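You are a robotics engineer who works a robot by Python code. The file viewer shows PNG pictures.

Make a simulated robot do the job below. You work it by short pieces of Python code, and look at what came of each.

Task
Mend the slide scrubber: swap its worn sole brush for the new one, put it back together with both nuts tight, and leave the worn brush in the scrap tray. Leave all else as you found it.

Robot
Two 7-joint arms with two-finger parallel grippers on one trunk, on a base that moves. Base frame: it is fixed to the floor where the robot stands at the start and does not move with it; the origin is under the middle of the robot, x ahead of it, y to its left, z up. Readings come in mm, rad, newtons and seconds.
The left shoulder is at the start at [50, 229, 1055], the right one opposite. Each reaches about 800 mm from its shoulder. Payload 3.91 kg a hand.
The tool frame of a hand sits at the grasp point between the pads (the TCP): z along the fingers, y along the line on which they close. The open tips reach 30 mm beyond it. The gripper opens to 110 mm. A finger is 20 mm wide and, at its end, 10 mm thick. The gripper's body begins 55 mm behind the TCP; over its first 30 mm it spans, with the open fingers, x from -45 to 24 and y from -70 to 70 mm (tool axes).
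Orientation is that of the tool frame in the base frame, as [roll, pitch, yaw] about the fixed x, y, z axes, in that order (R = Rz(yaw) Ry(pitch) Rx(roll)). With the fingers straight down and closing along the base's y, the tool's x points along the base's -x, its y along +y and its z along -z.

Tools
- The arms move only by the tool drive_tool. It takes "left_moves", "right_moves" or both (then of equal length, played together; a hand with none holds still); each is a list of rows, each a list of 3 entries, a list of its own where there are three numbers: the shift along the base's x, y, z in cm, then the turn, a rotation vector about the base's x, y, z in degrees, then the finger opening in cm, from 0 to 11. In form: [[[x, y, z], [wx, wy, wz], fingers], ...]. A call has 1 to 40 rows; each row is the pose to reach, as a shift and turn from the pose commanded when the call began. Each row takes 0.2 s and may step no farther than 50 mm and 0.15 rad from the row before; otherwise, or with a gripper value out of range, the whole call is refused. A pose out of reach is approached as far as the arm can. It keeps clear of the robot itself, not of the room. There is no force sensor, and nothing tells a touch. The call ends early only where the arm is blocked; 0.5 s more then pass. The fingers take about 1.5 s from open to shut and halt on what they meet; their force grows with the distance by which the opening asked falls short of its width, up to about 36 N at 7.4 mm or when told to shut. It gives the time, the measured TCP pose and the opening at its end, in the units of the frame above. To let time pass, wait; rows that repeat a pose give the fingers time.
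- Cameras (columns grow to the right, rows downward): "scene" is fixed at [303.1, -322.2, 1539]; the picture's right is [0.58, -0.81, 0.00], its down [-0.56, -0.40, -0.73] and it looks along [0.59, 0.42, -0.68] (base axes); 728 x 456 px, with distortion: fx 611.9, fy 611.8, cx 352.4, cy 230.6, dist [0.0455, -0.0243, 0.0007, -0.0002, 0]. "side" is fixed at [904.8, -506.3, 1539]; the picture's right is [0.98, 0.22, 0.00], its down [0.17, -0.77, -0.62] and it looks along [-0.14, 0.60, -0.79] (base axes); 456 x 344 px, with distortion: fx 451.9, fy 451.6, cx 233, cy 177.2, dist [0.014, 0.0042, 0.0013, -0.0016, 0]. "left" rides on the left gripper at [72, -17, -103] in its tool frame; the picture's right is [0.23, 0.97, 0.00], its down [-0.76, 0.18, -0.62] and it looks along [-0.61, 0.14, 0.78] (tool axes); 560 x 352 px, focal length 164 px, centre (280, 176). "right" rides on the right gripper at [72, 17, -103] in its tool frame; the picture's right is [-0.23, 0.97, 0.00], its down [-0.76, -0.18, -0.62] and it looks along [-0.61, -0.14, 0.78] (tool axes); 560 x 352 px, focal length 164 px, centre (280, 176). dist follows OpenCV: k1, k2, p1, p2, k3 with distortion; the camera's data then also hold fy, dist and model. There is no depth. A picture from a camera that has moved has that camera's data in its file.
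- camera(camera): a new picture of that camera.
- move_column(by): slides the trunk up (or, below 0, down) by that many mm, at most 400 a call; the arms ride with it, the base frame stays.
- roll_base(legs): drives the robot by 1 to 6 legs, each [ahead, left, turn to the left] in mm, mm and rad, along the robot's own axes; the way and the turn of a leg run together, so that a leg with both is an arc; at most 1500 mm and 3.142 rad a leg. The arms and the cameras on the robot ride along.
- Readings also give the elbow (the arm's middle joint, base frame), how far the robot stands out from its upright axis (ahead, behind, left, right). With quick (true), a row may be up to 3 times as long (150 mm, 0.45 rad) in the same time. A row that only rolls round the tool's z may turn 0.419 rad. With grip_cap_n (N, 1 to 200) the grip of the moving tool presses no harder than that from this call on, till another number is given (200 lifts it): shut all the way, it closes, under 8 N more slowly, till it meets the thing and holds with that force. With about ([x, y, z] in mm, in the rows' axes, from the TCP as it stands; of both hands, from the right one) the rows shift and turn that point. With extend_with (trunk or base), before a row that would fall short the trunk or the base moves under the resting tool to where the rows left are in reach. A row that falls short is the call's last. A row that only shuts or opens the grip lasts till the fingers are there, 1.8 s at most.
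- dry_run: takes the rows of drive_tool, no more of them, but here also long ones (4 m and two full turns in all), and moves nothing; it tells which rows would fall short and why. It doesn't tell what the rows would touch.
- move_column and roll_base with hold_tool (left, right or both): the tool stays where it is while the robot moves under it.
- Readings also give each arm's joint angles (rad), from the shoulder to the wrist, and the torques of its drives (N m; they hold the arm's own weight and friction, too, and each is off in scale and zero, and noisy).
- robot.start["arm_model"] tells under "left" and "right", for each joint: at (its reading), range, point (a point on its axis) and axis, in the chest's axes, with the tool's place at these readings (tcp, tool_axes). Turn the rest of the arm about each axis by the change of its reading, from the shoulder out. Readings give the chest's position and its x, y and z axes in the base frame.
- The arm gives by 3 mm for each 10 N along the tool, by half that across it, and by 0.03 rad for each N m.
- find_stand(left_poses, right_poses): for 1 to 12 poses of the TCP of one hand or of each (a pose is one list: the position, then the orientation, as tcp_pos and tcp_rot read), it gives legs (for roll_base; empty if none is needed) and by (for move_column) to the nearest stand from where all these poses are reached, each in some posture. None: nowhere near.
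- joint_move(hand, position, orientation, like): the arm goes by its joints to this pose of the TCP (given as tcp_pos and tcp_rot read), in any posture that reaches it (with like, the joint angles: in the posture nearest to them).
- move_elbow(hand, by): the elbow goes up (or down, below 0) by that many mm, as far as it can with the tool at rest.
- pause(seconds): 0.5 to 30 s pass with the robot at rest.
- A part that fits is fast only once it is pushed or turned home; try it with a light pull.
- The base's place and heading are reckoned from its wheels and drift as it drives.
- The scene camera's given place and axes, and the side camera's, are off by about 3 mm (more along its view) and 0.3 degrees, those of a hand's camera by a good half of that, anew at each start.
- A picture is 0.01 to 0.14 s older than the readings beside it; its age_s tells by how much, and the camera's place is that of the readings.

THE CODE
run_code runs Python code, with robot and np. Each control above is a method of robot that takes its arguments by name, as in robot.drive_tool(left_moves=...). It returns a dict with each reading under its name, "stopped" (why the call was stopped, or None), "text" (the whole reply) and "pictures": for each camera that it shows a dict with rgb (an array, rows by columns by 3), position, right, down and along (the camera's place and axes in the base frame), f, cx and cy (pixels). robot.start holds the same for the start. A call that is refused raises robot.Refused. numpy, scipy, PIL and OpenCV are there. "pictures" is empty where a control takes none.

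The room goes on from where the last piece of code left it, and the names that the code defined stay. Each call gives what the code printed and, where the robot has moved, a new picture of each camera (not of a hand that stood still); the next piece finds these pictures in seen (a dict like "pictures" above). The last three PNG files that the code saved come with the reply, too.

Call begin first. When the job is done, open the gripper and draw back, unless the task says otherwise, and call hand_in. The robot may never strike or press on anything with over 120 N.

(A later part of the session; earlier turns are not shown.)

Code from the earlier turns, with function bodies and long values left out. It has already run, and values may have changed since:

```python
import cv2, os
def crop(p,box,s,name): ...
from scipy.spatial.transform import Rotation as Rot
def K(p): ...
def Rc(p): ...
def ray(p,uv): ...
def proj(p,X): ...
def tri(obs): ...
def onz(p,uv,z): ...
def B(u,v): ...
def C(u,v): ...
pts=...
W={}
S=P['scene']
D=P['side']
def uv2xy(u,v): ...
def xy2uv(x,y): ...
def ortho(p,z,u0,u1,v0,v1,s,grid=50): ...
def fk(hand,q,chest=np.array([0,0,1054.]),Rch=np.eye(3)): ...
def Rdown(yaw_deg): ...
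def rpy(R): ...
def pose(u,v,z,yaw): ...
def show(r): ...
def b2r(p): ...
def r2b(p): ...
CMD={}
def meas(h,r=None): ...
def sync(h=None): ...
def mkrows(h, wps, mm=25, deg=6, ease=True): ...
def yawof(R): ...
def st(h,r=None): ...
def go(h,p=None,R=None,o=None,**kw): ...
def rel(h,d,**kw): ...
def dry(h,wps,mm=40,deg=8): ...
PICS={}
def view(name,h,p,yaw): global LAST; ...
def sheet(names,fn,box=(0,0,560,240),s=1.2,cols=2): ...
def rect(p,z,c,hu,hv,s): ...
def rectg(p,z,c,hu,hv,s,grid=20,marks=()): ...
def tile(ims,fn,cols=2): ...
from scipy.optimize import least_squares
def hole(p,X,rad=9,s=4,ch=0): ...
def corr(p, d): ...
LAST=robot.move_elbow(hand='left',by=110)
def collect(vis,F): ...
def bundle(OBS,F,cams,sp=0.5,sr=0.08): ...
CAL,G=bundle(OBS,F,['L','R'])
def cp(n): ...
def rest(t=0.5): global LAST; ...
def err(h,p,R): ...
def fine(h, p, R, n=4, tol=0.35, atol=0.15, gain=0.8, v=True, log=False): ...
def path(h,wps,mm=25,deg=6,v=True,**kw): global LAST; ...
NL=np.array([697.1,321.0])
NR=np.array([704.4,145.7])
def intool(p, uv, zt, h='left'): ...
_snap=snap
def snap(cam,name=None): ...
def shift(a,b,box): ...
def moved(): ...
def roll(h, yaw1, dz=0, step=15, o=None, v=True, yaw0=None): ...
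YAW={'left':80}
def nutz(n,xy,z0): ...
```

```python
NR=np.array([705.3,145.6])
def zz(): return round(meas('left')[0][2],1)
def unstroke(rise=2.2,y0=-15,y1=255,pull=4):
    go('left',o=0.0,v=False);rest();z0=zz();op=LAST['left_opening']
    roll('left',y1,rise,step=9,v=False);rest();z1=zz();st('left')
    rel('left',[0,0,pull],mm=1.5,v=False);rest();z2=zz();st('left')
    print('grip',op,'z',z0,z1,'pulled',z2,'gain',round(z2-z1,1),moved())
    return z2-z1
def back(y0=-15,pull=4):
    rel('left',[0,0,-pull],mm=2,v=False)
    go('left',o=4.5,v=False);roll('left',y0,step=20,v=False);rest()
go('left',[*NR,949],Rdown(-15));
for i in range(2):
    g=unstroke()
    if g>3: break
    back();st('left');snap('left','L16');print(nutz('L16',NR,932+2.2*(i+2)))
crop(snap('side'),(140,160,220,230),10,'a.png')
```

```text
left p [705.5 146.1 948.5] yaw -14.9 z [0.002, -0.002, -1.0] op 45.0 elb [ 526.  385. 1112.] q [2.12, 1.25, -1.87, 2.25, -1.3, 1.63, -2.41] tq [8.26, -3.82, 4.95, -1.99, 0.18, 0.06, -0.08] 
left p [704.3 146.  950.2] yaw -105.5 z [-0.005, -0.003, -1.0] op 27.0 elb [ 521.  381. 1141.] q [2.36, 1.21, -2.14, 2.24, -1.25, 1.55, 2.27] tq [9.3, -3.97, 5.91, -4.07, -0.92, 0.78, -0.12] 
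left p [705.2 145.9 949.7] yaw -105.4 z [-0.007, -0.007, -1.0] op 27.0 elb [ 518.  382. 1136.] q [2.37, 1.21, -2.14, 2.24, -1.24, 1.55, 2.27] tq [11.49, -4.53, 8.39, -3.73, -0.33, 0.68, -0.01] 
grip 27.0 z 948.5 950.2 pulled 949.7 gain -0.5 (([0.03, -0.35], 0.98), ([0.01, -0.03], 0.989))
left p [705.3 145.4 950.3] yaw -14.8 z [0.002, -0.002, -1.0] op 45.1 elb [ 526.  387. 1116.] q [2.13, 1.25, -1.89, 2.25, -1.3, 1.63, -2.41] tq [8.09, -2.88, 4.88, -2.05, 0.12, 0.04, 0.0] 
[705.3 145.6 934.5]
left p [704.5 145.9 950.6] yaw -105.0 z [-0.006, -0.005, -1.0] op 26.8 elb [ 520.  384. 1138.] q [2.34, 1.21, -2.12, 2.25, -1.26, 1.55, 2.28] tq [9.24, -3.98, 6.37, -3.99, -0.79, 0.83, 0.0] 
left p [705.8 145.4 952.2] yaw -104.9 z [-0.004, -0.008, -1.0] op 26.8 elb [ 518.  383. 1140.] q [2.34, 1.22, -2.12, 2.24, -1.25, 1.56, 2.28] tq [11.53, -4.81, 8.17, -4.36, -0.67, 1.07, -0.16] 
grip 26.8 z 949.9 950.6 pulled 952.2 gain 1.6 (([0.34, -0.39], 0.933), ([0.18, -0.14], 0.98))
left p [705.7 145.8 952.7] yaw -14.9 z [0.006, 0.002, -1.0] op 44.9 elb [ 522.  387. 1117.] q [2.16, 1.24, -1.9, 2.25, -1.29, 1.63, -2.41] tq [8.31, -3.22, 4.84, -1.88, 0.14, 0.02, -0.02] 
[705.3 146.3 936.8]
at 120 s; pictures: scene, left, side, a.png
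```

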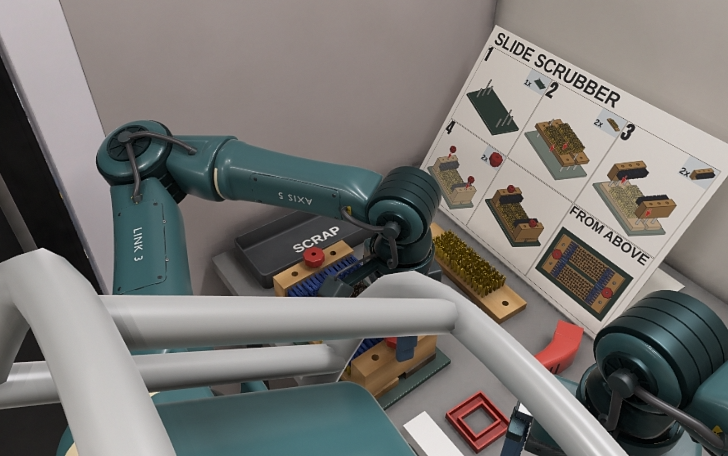

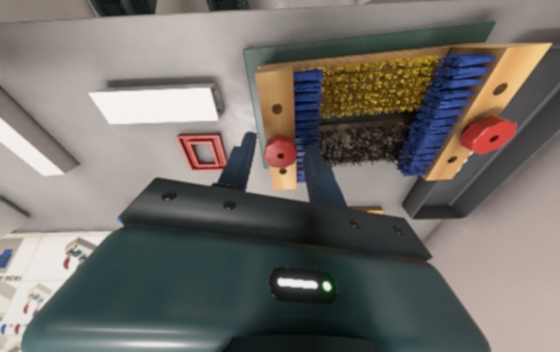

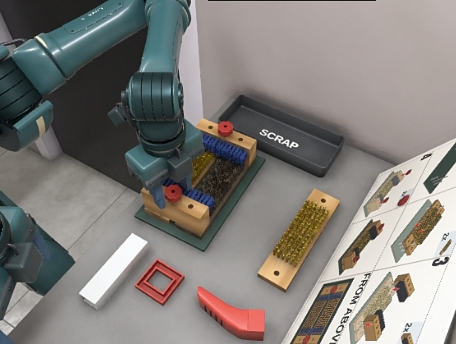

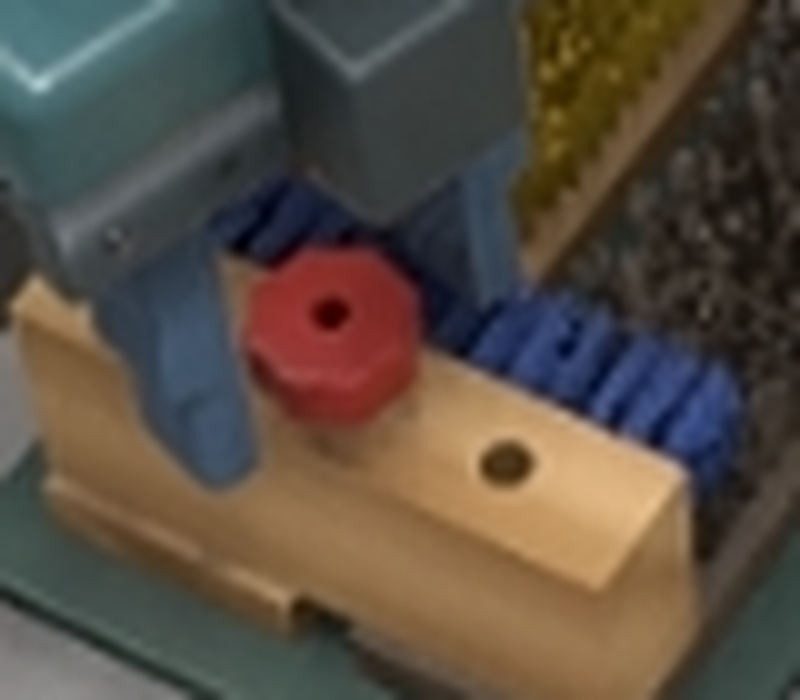

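```python
def toroom(p):
    q=dict(p)
    for k in ('position','right','down','along'): q[k]=b2r(p[k])
    return q
PICS['D0']=toroom(D);PICS['S0']=toroom(S)
G0={k:np.array(v) for k,v in G.items()}
G0['Lh1']=np.array([664.4,319.4,913.1])
def fitcam(n,Wk):
    p=PICS[n];obs=[]
    for k in G0:
        X=b2r(Wk[k]);uv=(C if n[0]=='D' else B)(*pts[k][1 if n[0]=='D' else 0])
        X=onz(p,uv,X[2]);h=hole(p,X,rad=8);obs.append((k,h[0]))
    def res(d): return np.r_[np.ravel([(proj(corr(p,d),G0[k])[0]-uv)/0.2 for k,uv in obs]),d[:3]/6,d[3:]/0.5]
    s=least_squares(res,np.zeros(6));print(n,s.x.round(2).tolist(),(res(s.x)[:-6]*0.2).round(2).tolist());return s.x
CAL['D']=fitcam('D0',W);CAL['S']=fitcam('S0',W)
def sidez(xy,z0):
    snap('side','D1');return nutz('D1',xy,z0)
print('start',nutz('D0',G0['nutR'][:2],932),'now',sidez(G0['nutR'][:2],937),moved())
print(hole(cp('D1'),G0['Rh2']),hole(cp('D0'),G0['Rh2']))
```

```text
D0 [5.26, 3.23, -2.67, -0.05, 0.05, 0.01] [0.05, -0.08, -0.11, 0.06, 0.12, -0.09, -0.09, 0.05, -0.02, 0.01, 0.07, 0.07, -0.06, -0.02, 0.04, -0.01]
S0 [3.77, -5.37, 7.06, -0.14, -0.19, -0.1] [0.04, -0.01, 0.01, 0.12, 0.03, -0.12, -0.04, 0.0, -0.08, -0.03, 0.06, 0.06, -0.04, -0.06, 0.01, 0.04]
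start [705.5 146.  932. ] now [706.2 146.8 933.5] (([0.44, -0.06], 0.943), ([0.08, -0.04], 0.989))
(array([190.2, 206. ]), array([739.1, 147.9]), np.float64(8.693139408054066)) (array([189.7, 205.9]), array([738.4, 147.6]), np.float64(8.724120835512593))
at 120 s; pictures: none, as the robot has not moved
```

```python
ZB=913.2
def nuth(n,side='R',z0=934):
    p=cp(n);h1=hole(p,[*G0[side+'h1'][:2],ZB])[1]
    xy=h1+np.array([32.75,1.5])
    X=nutz(n,xy,z0);return X,xy
for n in ('L10','L11','L12','L15','L16'): print(n,nuth(n))
```

```text
L10 (array([704.4, 145.6, 931.9]), array([704.4, 145.4]))
L11 (array([705.6, 145.2, 931.9]), array([705.6, 145. ]))
L12 (array([704.8, 145.9, 931.2]), array([704.8, 145.7]))
L15 (array([706.4, 145.6, 933. ]), array([706.4, 145.4]))
L16 (array([707.3, 146.3, 933.6]), array([707.3, 145.9]))
at 120 s; pictures: none, as the robot has not moved
```

```python
TURN={'R':810.}
def look_nut(side,z0):
    rest();snap('left','Lx');X,xy=nuth('Lx',side,z0);
    G0[side+'h1'][:2]=xy-np.array([32.75,1.5])
    return X
def centre_on(xy,z):
    # shift the command by the measured error, once
    pm,Rm=meas('left');e=np.array([xy[0],xy[1],z])-pm
    return e
def cycle(side,y0,y1,ztop,cap=12):
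    X=look_nut(side,ztop)
    e=centre_on(X[:2],X[2]+15)
    e[:2]*=0.6
    if np.abs(e).max()>0.5: rel('left',e,v=False)
    go('left',o=0.0,v=False,grip_cap_n=cap);rest();op=LAST['left_opening'];pa=meas('left')[0]
    roll('left',y1,(y1-y0)/360,step=10,v=False);rest();pb=meas('left')[0]
    TURN[side]+=y1-y0
    print('nut',X,'e',e,'op',op,'a',pa,'b',pb,'tq',LAST['left_joint torques'][2:],'turns %.2f'%(TURN[side]/360),moved())
    return X[2]+(y1-y0)/360
def release(y0):
    go('left',o=4.5,v=False);roll('left',y0,step=20,v=False)
go('left',[706.3,146,949],Rdown(-15))
zt=cycle('R',-15,277,933.6);release(-38)
for i in range(3):
    zt=cycle('R',-38,277,zt);release(-38)
print(look_nut('R',zt));st('left')
crop(PICS['Lx'],(220,80,350,210),6,'a.png')
```

```text
left p [706.8 146.5 948.1] yaw -14.9 z [0.006, 0.002, -1.0] op 44.9 elb [ 522.  386. 1114.] q [2.15, 1.24, -1.91, 2.25, -1.31, 1.62, -2.42] tq [7.86, -3.52, 5.35, -1.68, 0.09, 0.01, -0.09] 
nut [707.7 145.3 934.5] e [ 0.6 -0.7  1.4] op 27.3 a [706.8 145.3 948.4] b [706.2 145.3 950.6] tq [5.18, -3.7, -0.8, 0.42, -0.07] turns 3.06 (([0.5, -0.05], 0.996), ([0.1, -0.03], 0.989))
nut [707.  146.3 935.2] e [-0.3  0.5 -0.5] op 27.3 a [705.6 145.2 949.2] b [705.4 145.3 951.4] tq [4.65, -3.47, -0.82, 0.56, -0.07] turns 3.94 (([0.52, -0.05], 0.997), ([0.09, -0.01], 0.989))
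nut [707.3 145.9 935.9] e [-0.  -0.3 -1.6] op 27.5 a [706.6 145.  948.9] b [706.3 145.6 950. ] tq [5.01, -3.14, -0.52, 0.36, -0.09] turns 4.81 (([0.54, -0.06], 0.997), ([0.1, -0.04], 0.989))
nut [707.5 146.2 936.5] e [ 0.6 -0.2  0.5] op 27.1 a [707.3 144.9 949.8] b [705.7 144.2 951.4] tq [4.9, -3.37, -0.67, 0.43, -0.08] turns 5.69 (([0.54, -0.08], 0.996), ([0.11, -0.02], 0.989))
[706.4 146.3 935.9]
left p [707.2 145.7 950.9] yaw -38.1 z [0.002, -0.004, -1.0] op 45.3 elb [ 526.  387. 1112.] q [2.11, 1.24, -1.85, 2.24, -1.29, 1.64, -2.81] tq [7.88, -3.76, 5.26, -1.52, 0.23, 0.06, -0.09]
at 183 s; pictures: scene, left, side, a.png
```

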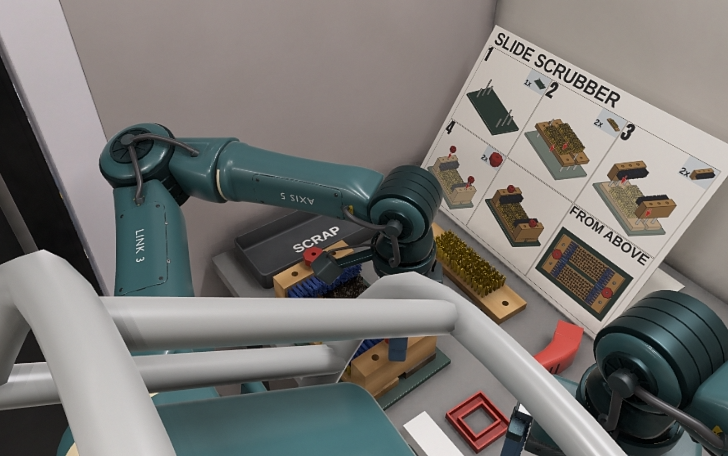

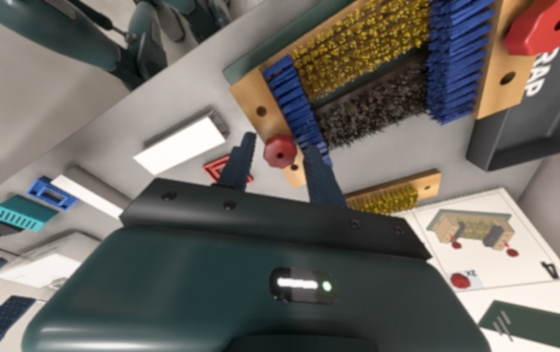

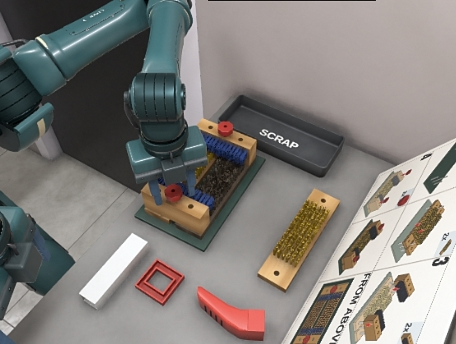

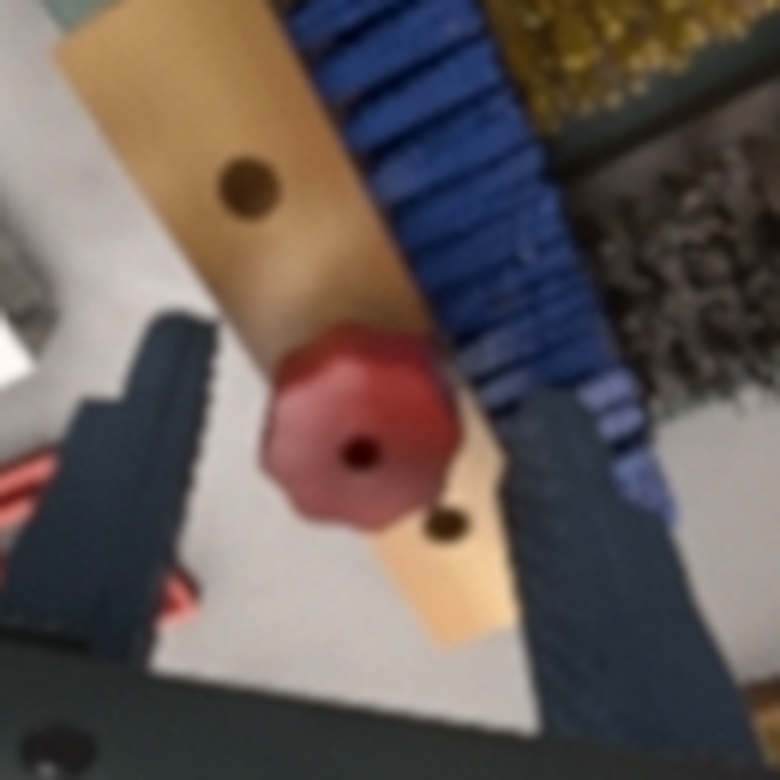

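```python
def nuth2(n,side='R',z0=934):
    p=cp(n);a=hole(p,[*G0[side+'h1'][:2],ZB]);b=hole(p,[*(G0[side+'h1'][:2]+[65.5,3]),ZB],rad=7)
    xy=(a[1]+b[1])/2
    return nutz(n,xy,z0),np.linalg.norm(a[1]-b[1]).round(1)
print(nuth2('Lx','R',936))
go('left',o=0.0,v=False,grip_cap_n=12);rest();st('left');snap('left','La');print(nuth('La','R',936),nuth2('La','R',936))
rel('left',[0,0,3.5],mm=1.2,v=False);rest();st('left');snap('left','Lb');print(nuth('Lb','R',938),nuth2('Lb','R',938),moved())
sheet(['La','Lb'],'a.png',box=(230,90,340,200),s=5,cols=2)
```

```text
(array([705.7, 146.6, 937.1]), np.float64(64.1))
left p [707.2 145.6 951.8] yaw -38.0 z [0.002, -0.007, -1.0] op 27.3 elb [ 525.  387. 1113.] q [2.11, 1.24, -1.85, 2.24, -1.29, 1.64, -2.82] tq [7.96, -2.88, 5.07, -2.31, -0.45, 0.31, -0.08] 
Traceback (most recent call last):
  File "code26", line 7, in <module>
    go('left',o=0.0,v=False,grip_cap_n=12);rest();st('left');snap('left','La');print(nuth('La','R',936),nuth2('La','R',936))
                                                                                                        ~~~~~^^^^^^^^^^^^^^
  File "code26", line 4, in nuth2
    xy=(a[1]+b[1])/2
             ~^^^
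TypeError: 'NoneType' object is not subscriptable
at 185 s; pictures: scene, left, side
```

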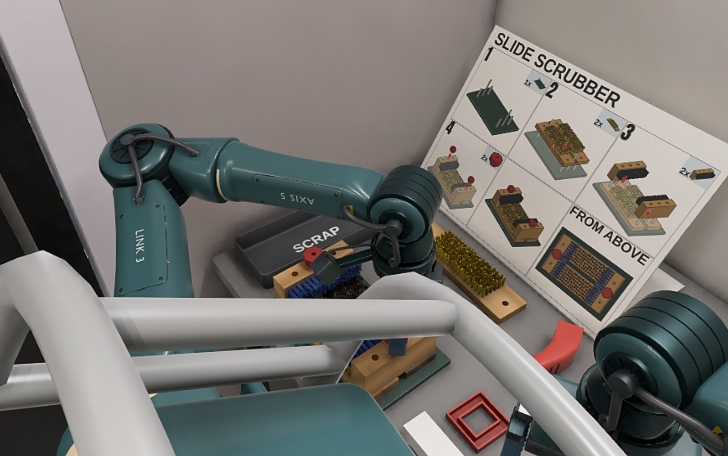

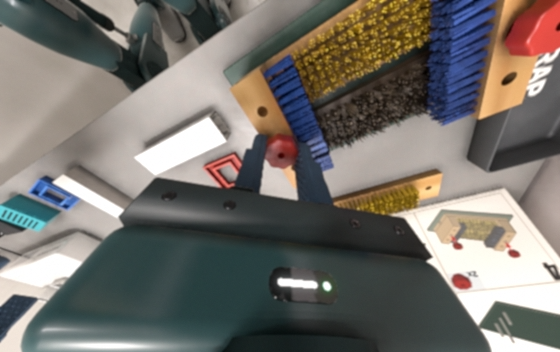

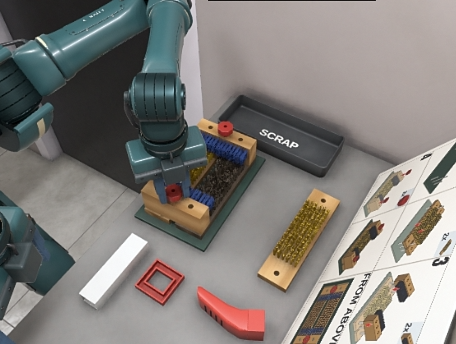

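```python
print(nuth('La','R',936))
rel('left',[0,0,3.5],mm=1.2,v=False);rest();st('left');snap('left','Lb');print(nuth('Lb','R',938),moved())
sheet(['La','Lb'],'a.png',box=(230,90,340,200),s=5,cols=2)
```

```text
(array([706.6, 146. , 936.5]), array([706.3, 145.3]))
left p [706.9 144.8 955.9] yaw -38.1 z [0.002, -0.004, -1.0] op 27.3 elb [ 527.  383. 1114.] q [2.12, 1.24, -1.85, 2.24, -1.28, 1.65, -2.81] tq [8.24, -3.48, 5.9, -2.23, -0.33, 0.26, -0.01] 
(array([707.6, 146.6, 939.8]), array([707.2, 145.8])) (([0.48, -0.08], 0.994), ([0.1, -0.02], 0.989))
at 186 s; pictures: scene, left, side, a.png
```

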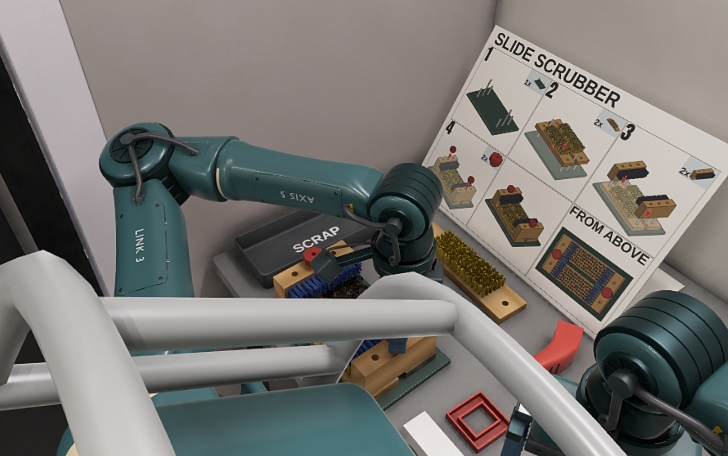

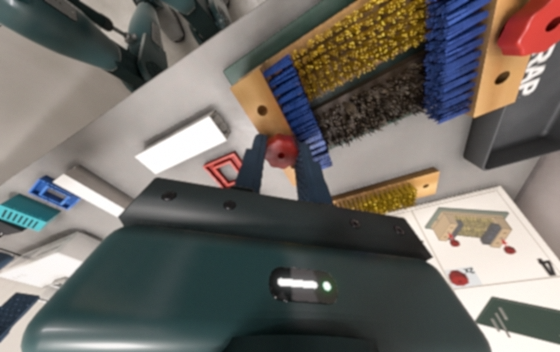

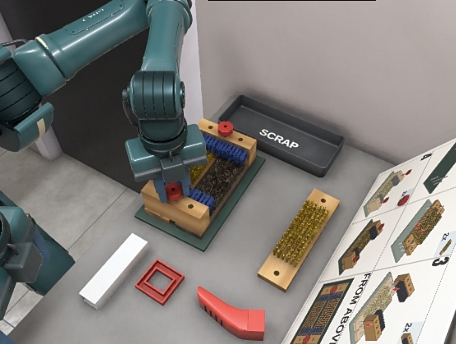

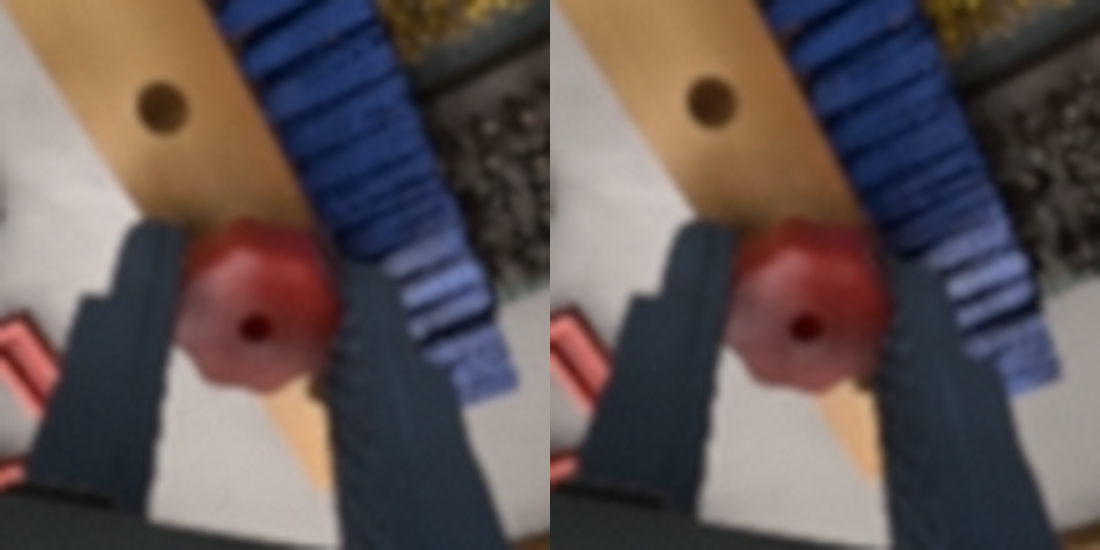

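```python
rel('left',[0,0,10],mm=2,v=False);rel('left',[0,0,40],mm=8);rest();snap('left','Lc');print(moved())
crop(snap('side'),(130,130,230,230),8,'a.png')
p=snap('right','R4')
tile([rectg(cp('R1'),841,(780,-80),200,200,1.6,grid=50),rectg(cp('R4'),841,(780,-80),200,200,1.6,grid=50)],'b.png')
crop(PICS['Lc'],(220,80,350,210),6,'c.png')
```

```text
left p [ 707.7  145.2 1006.6] yaw -38.1 z [0.004, -0.003, -1.0] op 27.6 elb [ 530.  379. 1133.] q [2.21, 1.2, -1.79, 2.17, -1.17, 1.75, -2.82] tq [7.83, -4.2, 5.12, -2.49, 0.25, 0.13, -0.03] 
(([0.54, -0.05], 0.997), ([0.08, -0.03], 0.989))
at 190 s; pictures: scene, left, side, a.png, b.png, c.png
```

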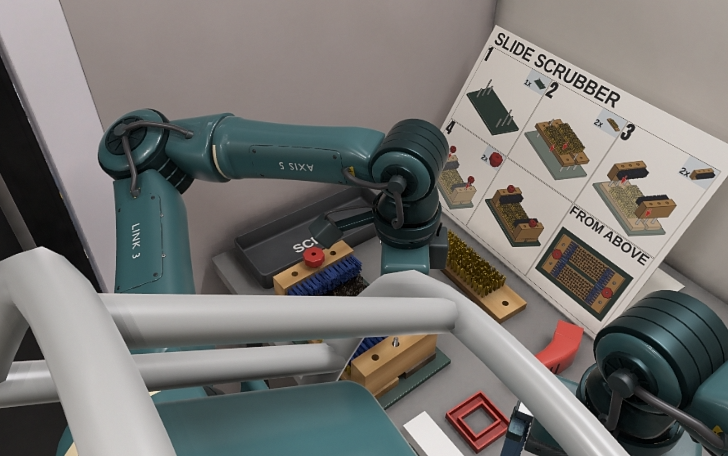

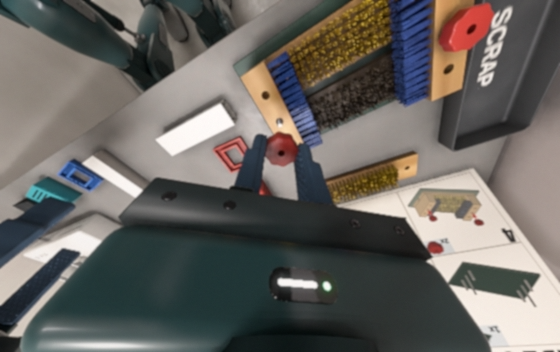

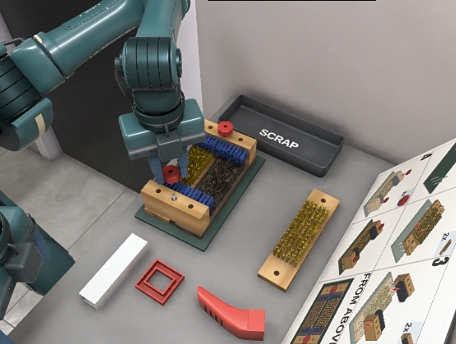

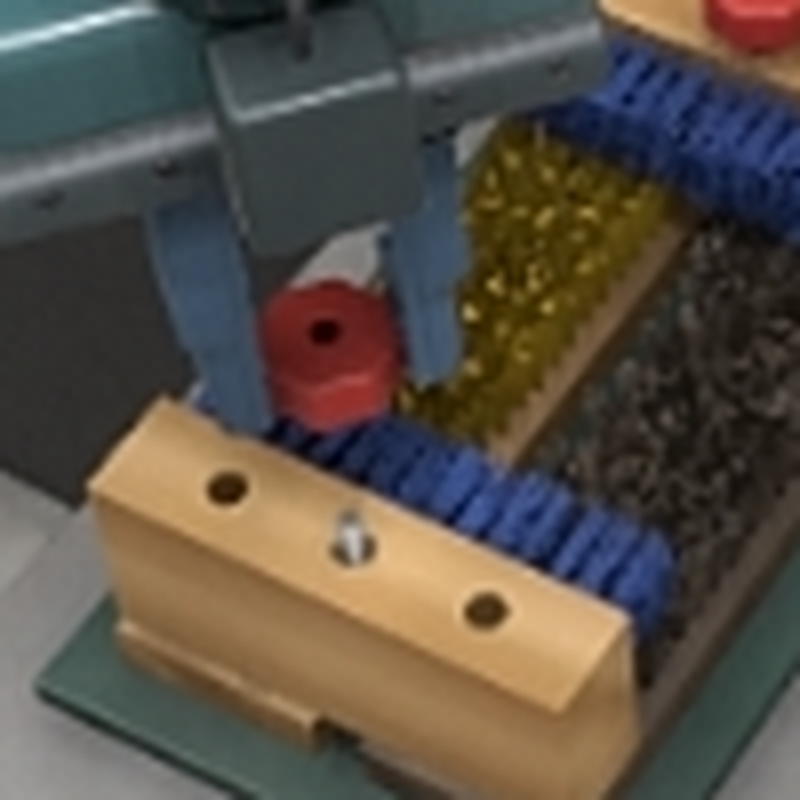

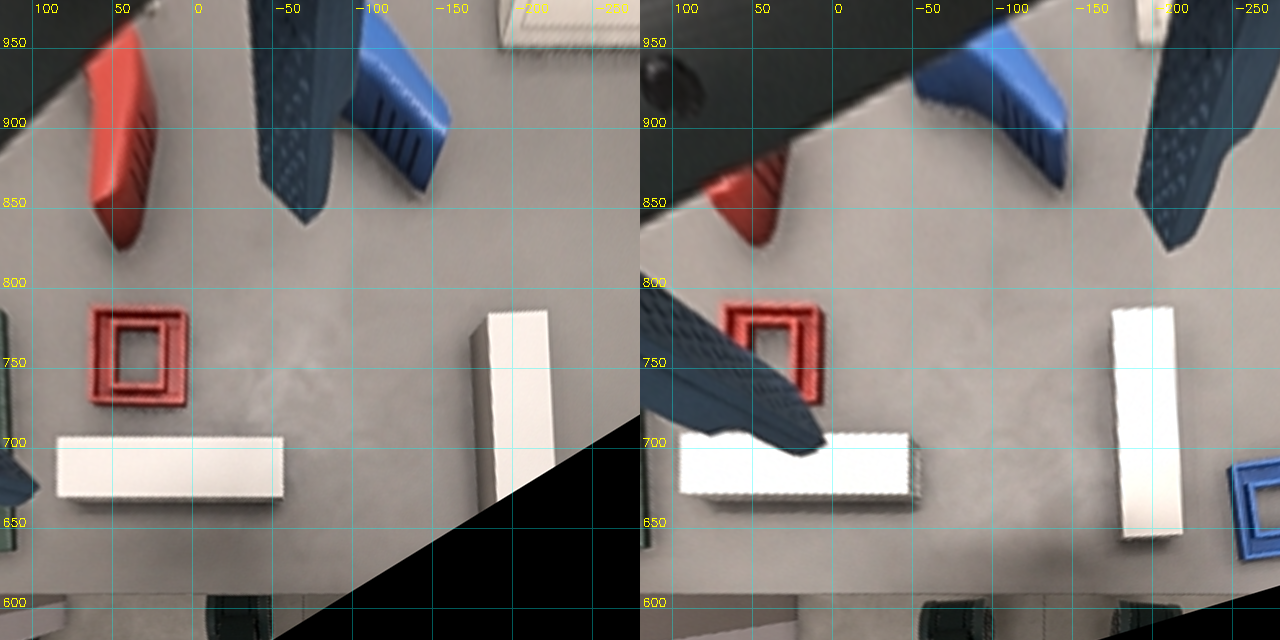

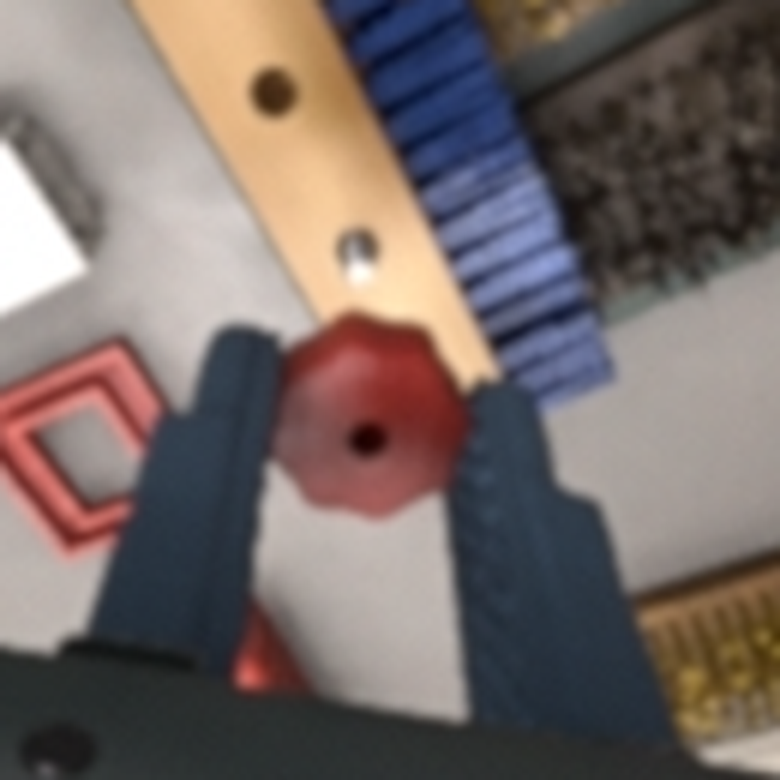

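```python
NUTPIX=hole(cp('Lc'),nutz('Lc',meas('left')[0][:2],991),rad=7)[0];print(NUTPIX,intool(cp('Lc'),NUTPIX,15.3))
PARK={'R':np.array([835.,290.]),'L':np.array([835.,338.])}
go('left',[780,220,1010],Rdown(30));go('left',[*PARK['R'],980],Rdown(90));YAW['left']=90
go('left',[*PARK['R'],885],mm=15,v=False);fine('left',[*PARK['R'],885],Rdown(90),n=2,tol=0.7,atol=0.35,gain=0.6)
for z in (879,877,876,875,874):
    go('left',[*PARK['R'],z],mm=2,v=False);rest();st('left')
crop(snap('side'),(230,130,330,230),8,'a.png')
```

```text
[280.8 152.8] [ 3.1  0.3 15.3]
left p [ 780.3  220.1 1009.6] yaw 29.8 z [0.007, 0.001, -1.0] op 27.6 elb [ 534.  379. 1133.] q [2.23, 1.19, -1.91, 1.83, -1.28, 1.77, -1.98] tq [9.2, -4.52, 5.97, -1.7, 0.15, 0.08, -0.14] 
left p [835.  291.1 979.9] yaw 89.8 z [-0.003, 0.005, -1.0] op 27.6 elb [ 549.  374. 1131.] q [2.14, 1.15, -1.98, 1.52, -1.35, 1.7, -1.22] tq [11.41, -5.08, 6.27, -1.38, 0.05, 0.03, -0.16] 
left p [834.5 289.8 884.1] yaw 89.7 z [0.008, -0.0, -1.0] op 27.6 elb [ 551.  377. 1102.] q [1.98, 1.19, -2.05, 1.59, -1.42, 1.46, -1.21] tq [10.43, -3.7, 6.17, -1.49, 0.14, 0.04, -0.03] 
left p [835.7 289.9 877.6] yaw 89.7 z [0.008, -0.0, -1.0] op 27.6 elb [ 547.  381. 1101.] q [1.97, 1.19, -2.06, 1.59, -1.43, 1.45, -1.21] tq [10.87, -3.43, 6.08, -1.5, 0.09, 0.08, -0.02] 
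left p [835.7 289.9 877.6] yaw 89.7 z [0.008, -0.0, -1.0] op 27.6 elb [ 550.  382. 1100.] q [1.96, 1.19, -2.06, 1.59, -1.43, 1.45, -1.21] tq [9.07, -3.46, 5.09, -0.72, 0.2, -0.16, 0.03] 
left p [835.7 289.8 877.5] yaw 89.7 z [0.008, -0.0, -1.0] op 27.6 elb [ 552.  377. 1097.] q [1.96, 1.19, -2.05, 1.59, -1.43, 1.45, -1.21] tq [8.59, -3.87, 4.5, -1.09, 0.24, -0.2, -0.04] 
left p [835.6 289.8 877.5] yaw 89.7 z [0.01, -0.001, -1.0] op 27.6 elb [ 550.  375. 1102.] q [1.96, 1.19, -2.05, 1.59, -1.43, 1.44, -1.21] tq [8.83, -2.68, 4.4, -0.47, 0.1, 0.12, -0.1] 
left p [835.7 289.8 877.3] yaw 89.8 z [0.01, -0.002, -1.0] op 27.6 elb [ 550.  375. 1102.] q [1.96, 1.19, -2.05, 1.59, -1.43, 1.44, -1.21] tq [7.37, -3.21, 3.83, -0.39, 0.2, 0.07, -0.08]
at 204 s; pictures: scene, left, side, a.png
```

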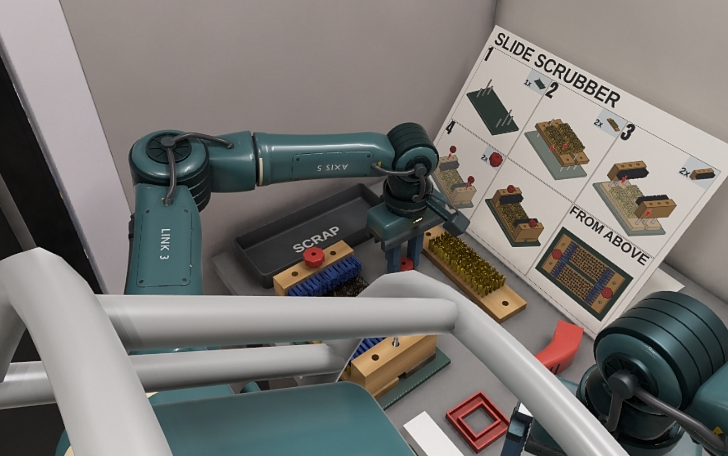

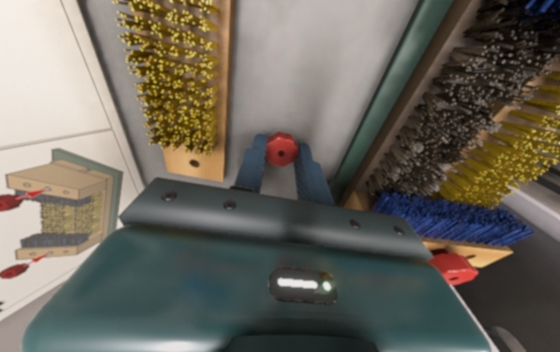

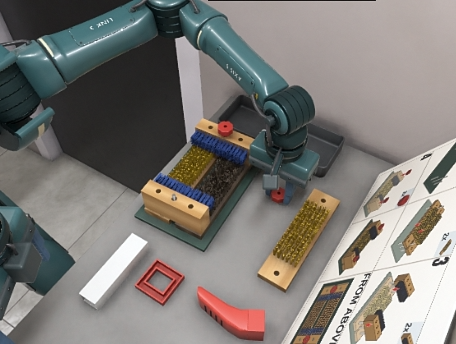

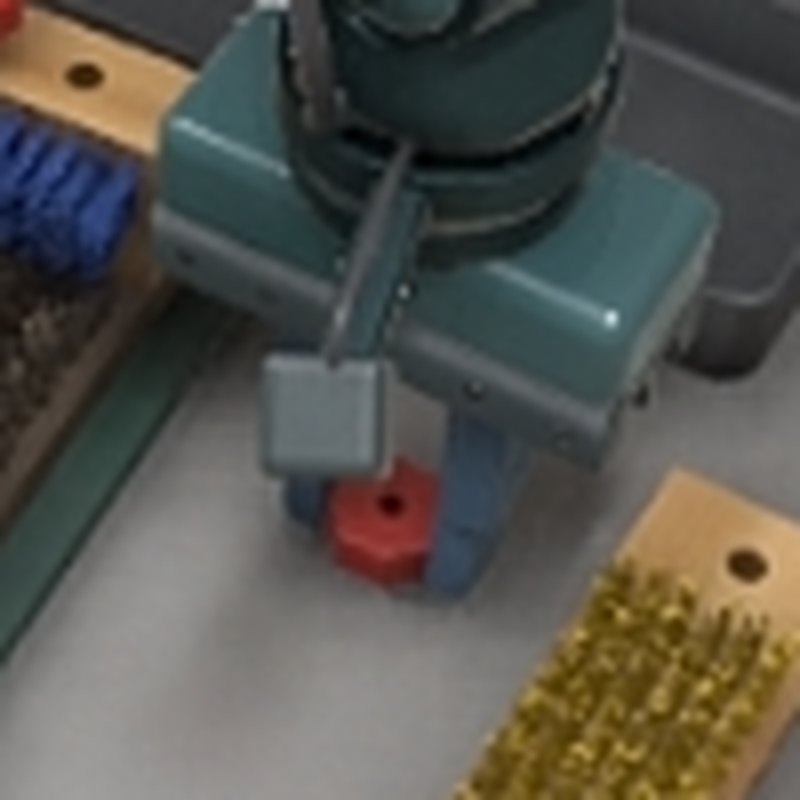

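```python
snap('left','La')
go('left',[*PARK['R'],877.5],mm=2,v=False);rest();snap('left','Lb');st('left')
go('left',o=4.5,v=False);rest();snap('left','Lc');st('left')
rel('left',[0,0,50],mm=10);rest();snap('left','Ld')
sheet(['La','Lb','Lc','Ld'],'a.png',box=(235,90,330,190),s=5,cols=2)
```

```text
left p [835.9 289.8 877.3] yaw 89.8 z [0.008, -0.002, -1.0] op 27.6 elb [ 549.  377. 1101.] q [1.96, 1.19, -2.05, 1.59, -1.43, 1.45, -1.21] tq [9.39, -3.25, 5.53, -0.76, 0.25, 0.02, -0.05] 
left p [835.3 289.6 877.3] yaw 89.7 z [0.003, -0.007, -1.0] op 45.4 elb [ 549.  377. 1101.] q [1.96, 1.19, -2.05, 1.58, -1.42, 1.45, -1.21] tq [10.63, -3.4, 6.3, -0.98, 0.14, 0.07, -0.1] 
left p [835.5 289.7 928.2] yaw 89.7 z [0.003, -0.007, -1.0] op 45.4 elb [ 545.  378. 1117.] q [2.08, 1.17, -2.05, 1.57, -1.38, 1.56, -1.22] tq [10.49, -5.17, 5.88, -1.8, 0.18, 0.11, -0.01]
at 209 s; pictures: scene, left, side, a.png
```

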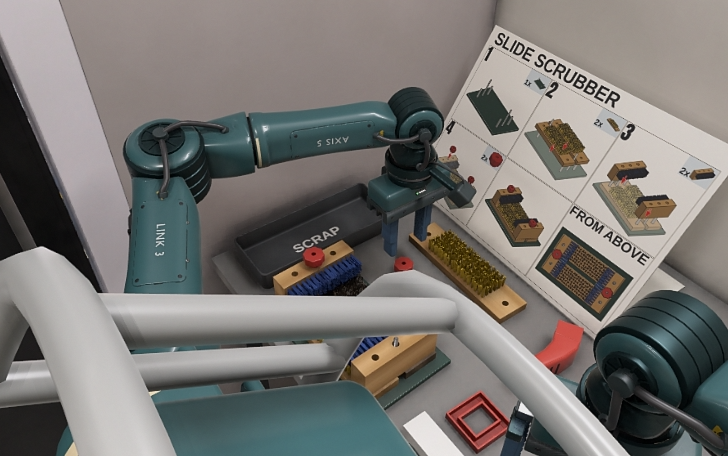

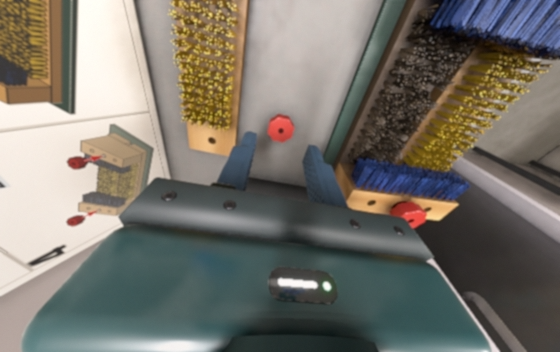

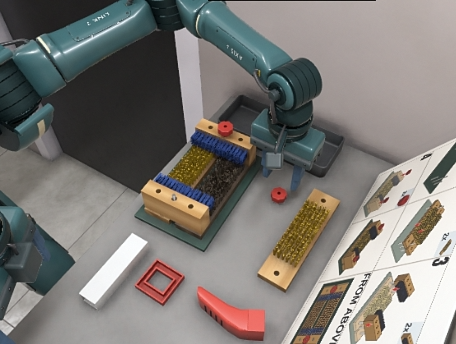

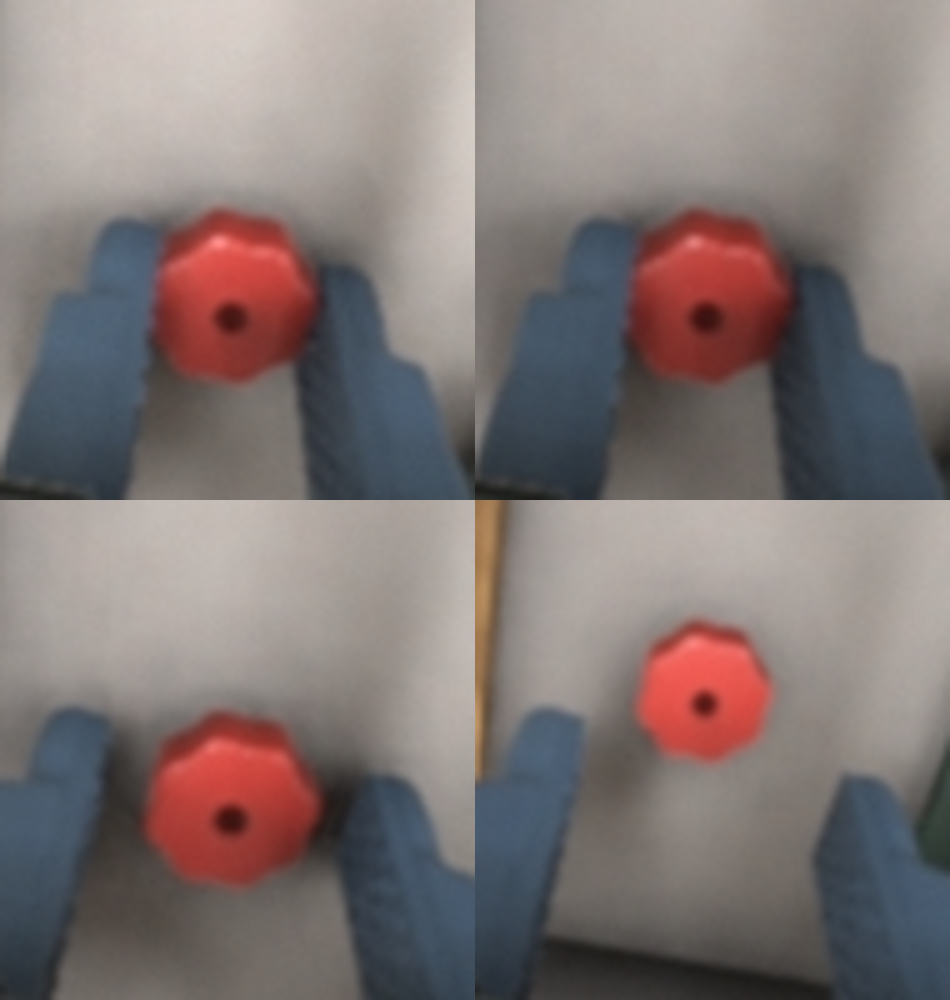

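```python
def nutpos(n1,n2,X0):
    a=hole(cp(n1),X0,rad=7)[0];b=hole(cp(n2),X0,rad=7)[0]
    return tri([(cp(n1),a),(cp(n2),b)])
print(nutpos('Lc','Ld',[835,288,859.5]), hole(cp('Lc'),[835,288,859.5],rad=7),hole(cp('Ld'),[835,288,859.5],rad=7))
go('left',[835,290,1000],mm=20,v=False)
go('left',[*NL,1000],Rdown(30));YAW['left']=30
go('left',[*NL,975],Rdown(-15));YAW['left']=-15
rest();snap('left','La');print(nuth('La','L',932),nuth2('La','L',932))
tile([rectg(cp('La'),932,NL,25,25,12,grid=10,marks=[NL])],'a.png',1)
```

```text
(array([834.4, 294.2, 848.5]), [0.6, 0.6]) (array([280.8, 153.9]), array([835.3, 287.8]), np.float64(5.2577539465511185)) (array([280.5, 130.6]), array([836. , 289.9]), np.float64(5.412576075554781))
left p [698.3 321.5 999.5] yaw 29.8 z [0.006, -0.001, -1.0] op 45.4 elb [ 440.  410. 1064.] q [2.26, 1.59, -1.81, 1.94, -1.41, 1.99, -2.22] tq [5.66, -6.97, 5.37, -1.18, 0.19, 0.13, -0.11] 
left p [696.8 321.2 974.8] yaw -15.2 z [-0.004, -0.002, -1.0] op 45.4 elb [ 432.  409. 1057.] q [2.17, 1.61, -1.79, 1.97, -1.44, 1.93, -3.01] tq [5.34, -6.4, 5.3, -0.7, 0.22, 0.0, -0.03] 
(array([696. , 322.5, 931.8]), array([695.9, 322.2])) (array([695.7, 322.5, 932.3]), np.float64(65.1))
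at 215 s; pictures: scene, left, side, a.png
```

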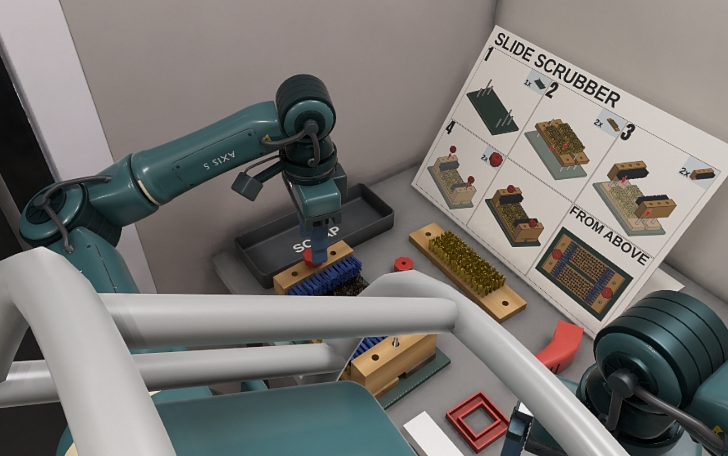

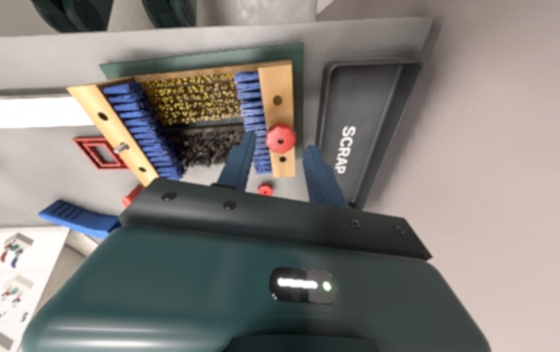

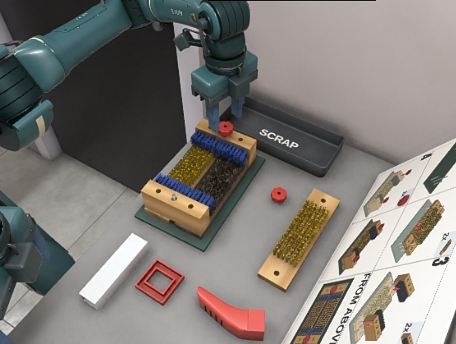

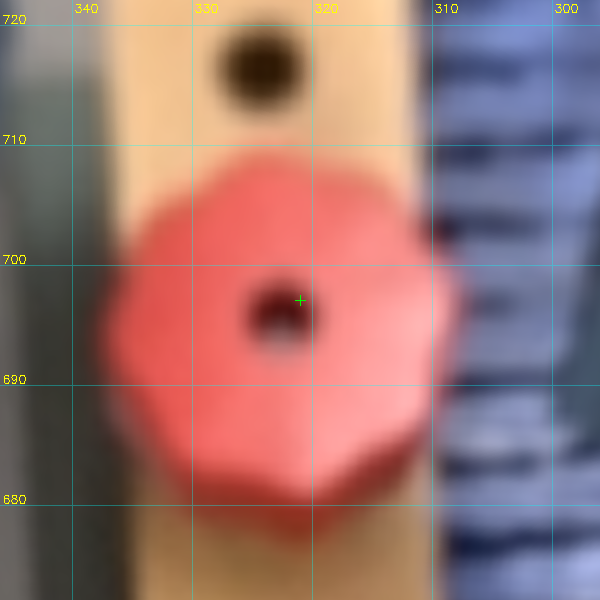

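```python
NL=np.array([695.9,322.2]);G0['Lh1'][:2]=NL-[32.75,1.5]
go('left',[*NL,975],Rdown(30),v=False);YAW['left']=30
go('left',[*NL,947],mm=10,v=False)
fine('left',[*NL,947],Rdown(30),n=2,tol=0.7,atol=0.35,gain=0.6,log=True)
go('left',o=0.0,v=False,grip_cap_n=200);rest();st('left');print(moved())
go('left',R=Rdown(34),deg=1,v=False);rest();st('left');print(moved());snap('left','La')
go('left',R=Rdown(42),deg=2,v=False);rest();st('left');print(moved());snap('left','Lb');YAW['left']=42
sheet(['La','Lb'],'a.png',box=(230,90,340,200),s=5,cols=2)
```

```text
err [-1.25, -1.62, 1.0] [0.12, -0.13, 0.12]
   err [-0.58, 0.1, 1.3] [0.12, -0.13, 0.12]
   err [0.06, -0.52, 0.9] [0.12, -0.13, 0.12]
left p [695.8 322.7 946.1] yaw 29.9 z [-0.002, -0.002, -1.0] op 45.4 elb [ 423.  410. 1049.] q [2.05, 1.65, -1.76, 2.0, -1.48, 1.85, -2.24] tq [5.17, -5.09, 5.91, -0.39, 0.15, 0.08, -0.06] 
left p [696.2 320.5 946.5] yaw 29.9 z [-0.002, -0.003, -1.0] op 27.0 elb [ 422.  410. 1052.] q [2.05, 1.65, -1.76, 2.0, -1.48, 1.85, -2.24] tq [5.23, -4.03, 5.45, -0.56, -0.03, 0.67, -0.05] 
(([0.54, 0.01], 0.999), ([0.11, -0.01], 0.985))
left p [696.1 320.6 946.5] yaw 33.9 z [0.006, -0.006, -1.0] op 27.0 elb [ 421.  410. 1050.] q [2.05, 1.65, -1.75, 2.0, -1.48, 1.84, -2.17] tq [4.98, -3.7, 5.3, -0.17, 0.49, 0.74, 0.07] 
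(([0.53, -0.01], 0.999), ([0.13, 0.0], 0.986))
left p [696.1 320.6 946.6] yaw 42.0 z [0.005, -0.004, -1.0] op 27.0 elb [ 421.  410. 1050.] q [2.04, 1.65, -1.74, 2.0, -1.48, 1.84, -2.03] tq [4.46, -3.38, 5.4, -0.81, 0.01, 0.65, 0.02] 
(([0.56, -0.0], 0.999), ([0.12, -0.01], 0.986))
at 225 s; pictures: scene, left, side, a.png
```

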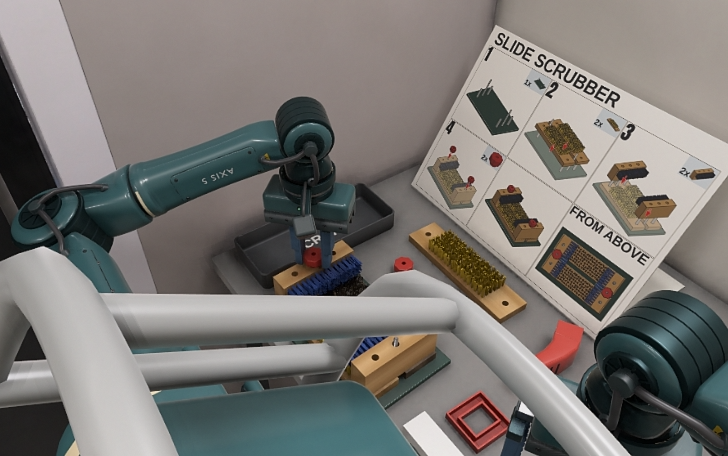

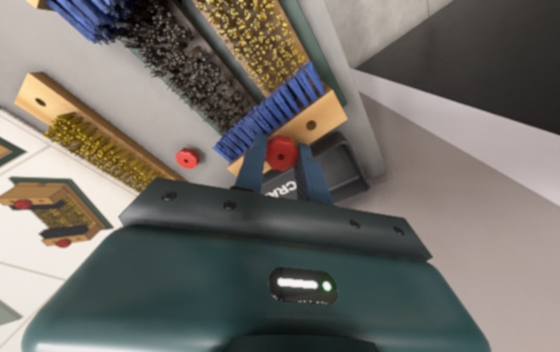

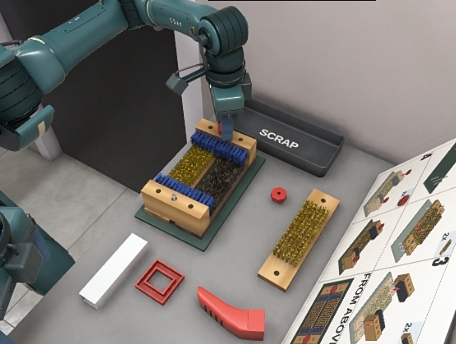

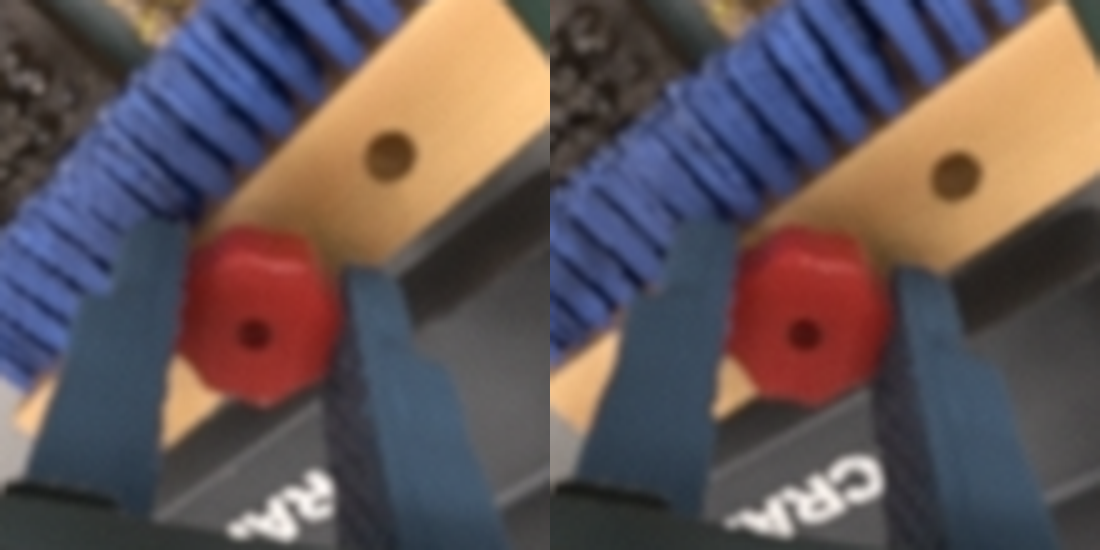

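```python
rel('left',[0.4,-1.2,0],v=False,grip_cap_n=18)
roll('left',322,0.6,step=10);TURN['L']=292.;print(moved())
release(7);zt=932.7
def cycle(side,y0,y1,ztop,cap=18,pitch=0.8):
    X=look_nut(side,ztop)
    e=centre_on(X[:2],X[2]+15)
    e*=0.6
    if np.abs(e).max()>0.4: rel('left',e,v=False)
    go('left',o=0.0,v=False,grip_cap_n=cap);rest();op=LAST['left_opening'];pa=meas('left')[0]
    roll('left',y1,pitch*(y1-y0)/360,step=10,v=False);rest();pb=meas('left')[0]
    TURN[side]+=y1-y0
    print('nut',X,'e',e,'op',op,'a',pa,'b',pb,'tq',LAST['left_joint torques'][2:],'turns %.2f'%(TURN[side]/360),moved(),'elb',b2r(LAST['left_elbow']).round(0))
    return X[2]+pitch*(y1-y0)/360
for i in range(4):
    zt=cycle('L',7,322,zt);release(7)
print(look_nut('L',zt));st('left')
crop(PICS['Lx'],(220,80,350,210),6,'a.png')
```

```text
left p [696.3 322.8 947.7] yaw -37.9 z [0.001, -0.002, -1.0] op 27.1 elb [ 421.  411. 1057.] q [1.7, 1.64, -1.41, 2.0, -1.46, 1.84, 2.86] tq [4.59, -1.25, 5.33, 0.06, 0.52, 0.3, -0.04] 
(([0.56, 0.0], 0.999), ([0.12, 0.02], 0.985))
nut [697.4 321.9 931.4] e [ 1.5  1.3 -1.2] op 27.3 a [696.3 321.  945.7] b [696.6 322.1 947.7] tq [5.63, -0.91, 0.09, 0.01, -0.12] turns 1.69 (([0.56, -0.02], 0.999), ([0.15, 0.02], 0.984)) elb [ 416.  408. 1069.]
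nut [697.7 320.9 932.7] e [ 0.8 -0.7 -0.4] op 27.3 a [697.1 320.4 948.2] b [697.5 319.9 947.7] tq [6.18, -1.71, -0.1, -0.54, -0.07] turns 2.56 (([0.58, 0.01], 0.999), ([0.14, -0.0], 0.984)) elb [ 423.  407. 1069.]
nut [697.1 321.8 934.5] e [-0.5  0.4  1.4] op 27.4 a [698.3 320.8 949.2] b [697.4 320.6 949.7] tq [5.37, -1.65, -0.25, 0.41, -0.15] turns 3.44 (([0.57, -0.0], 0.999), ([0.12, -0.01], 0.985)) elb [ 415.  407. 1078.]
nut [697.4 322.  934.7] e [-0.   0.5 -0.1] op 27.2 a [697.5 322.5 949. ] b [697.1 320.9 950.5] tq [5.76, -2.14, -0.36, -0.03, -0.08] turns 4.31 (([0.58, 0.01], 0.999), ([0.16, 0.03], 0.983)) elb [ 413.  404. 1097.]
[697.9 323.1 935.5]
left p [697.3 322.8 951.7] yaw 7.2 z [0.003, -0.002, -1.0] op 45.1 elb [ 414.  408. 1071.] q [0.72, 1.7, -0.44, 1.97, -1.37, 1.79, -2.65] tq [5.29, 7.82, 5.46, -1.21, 0.18, 0.09, -0.01]
at 297 s; pictures: scene, left, side, a.png
```

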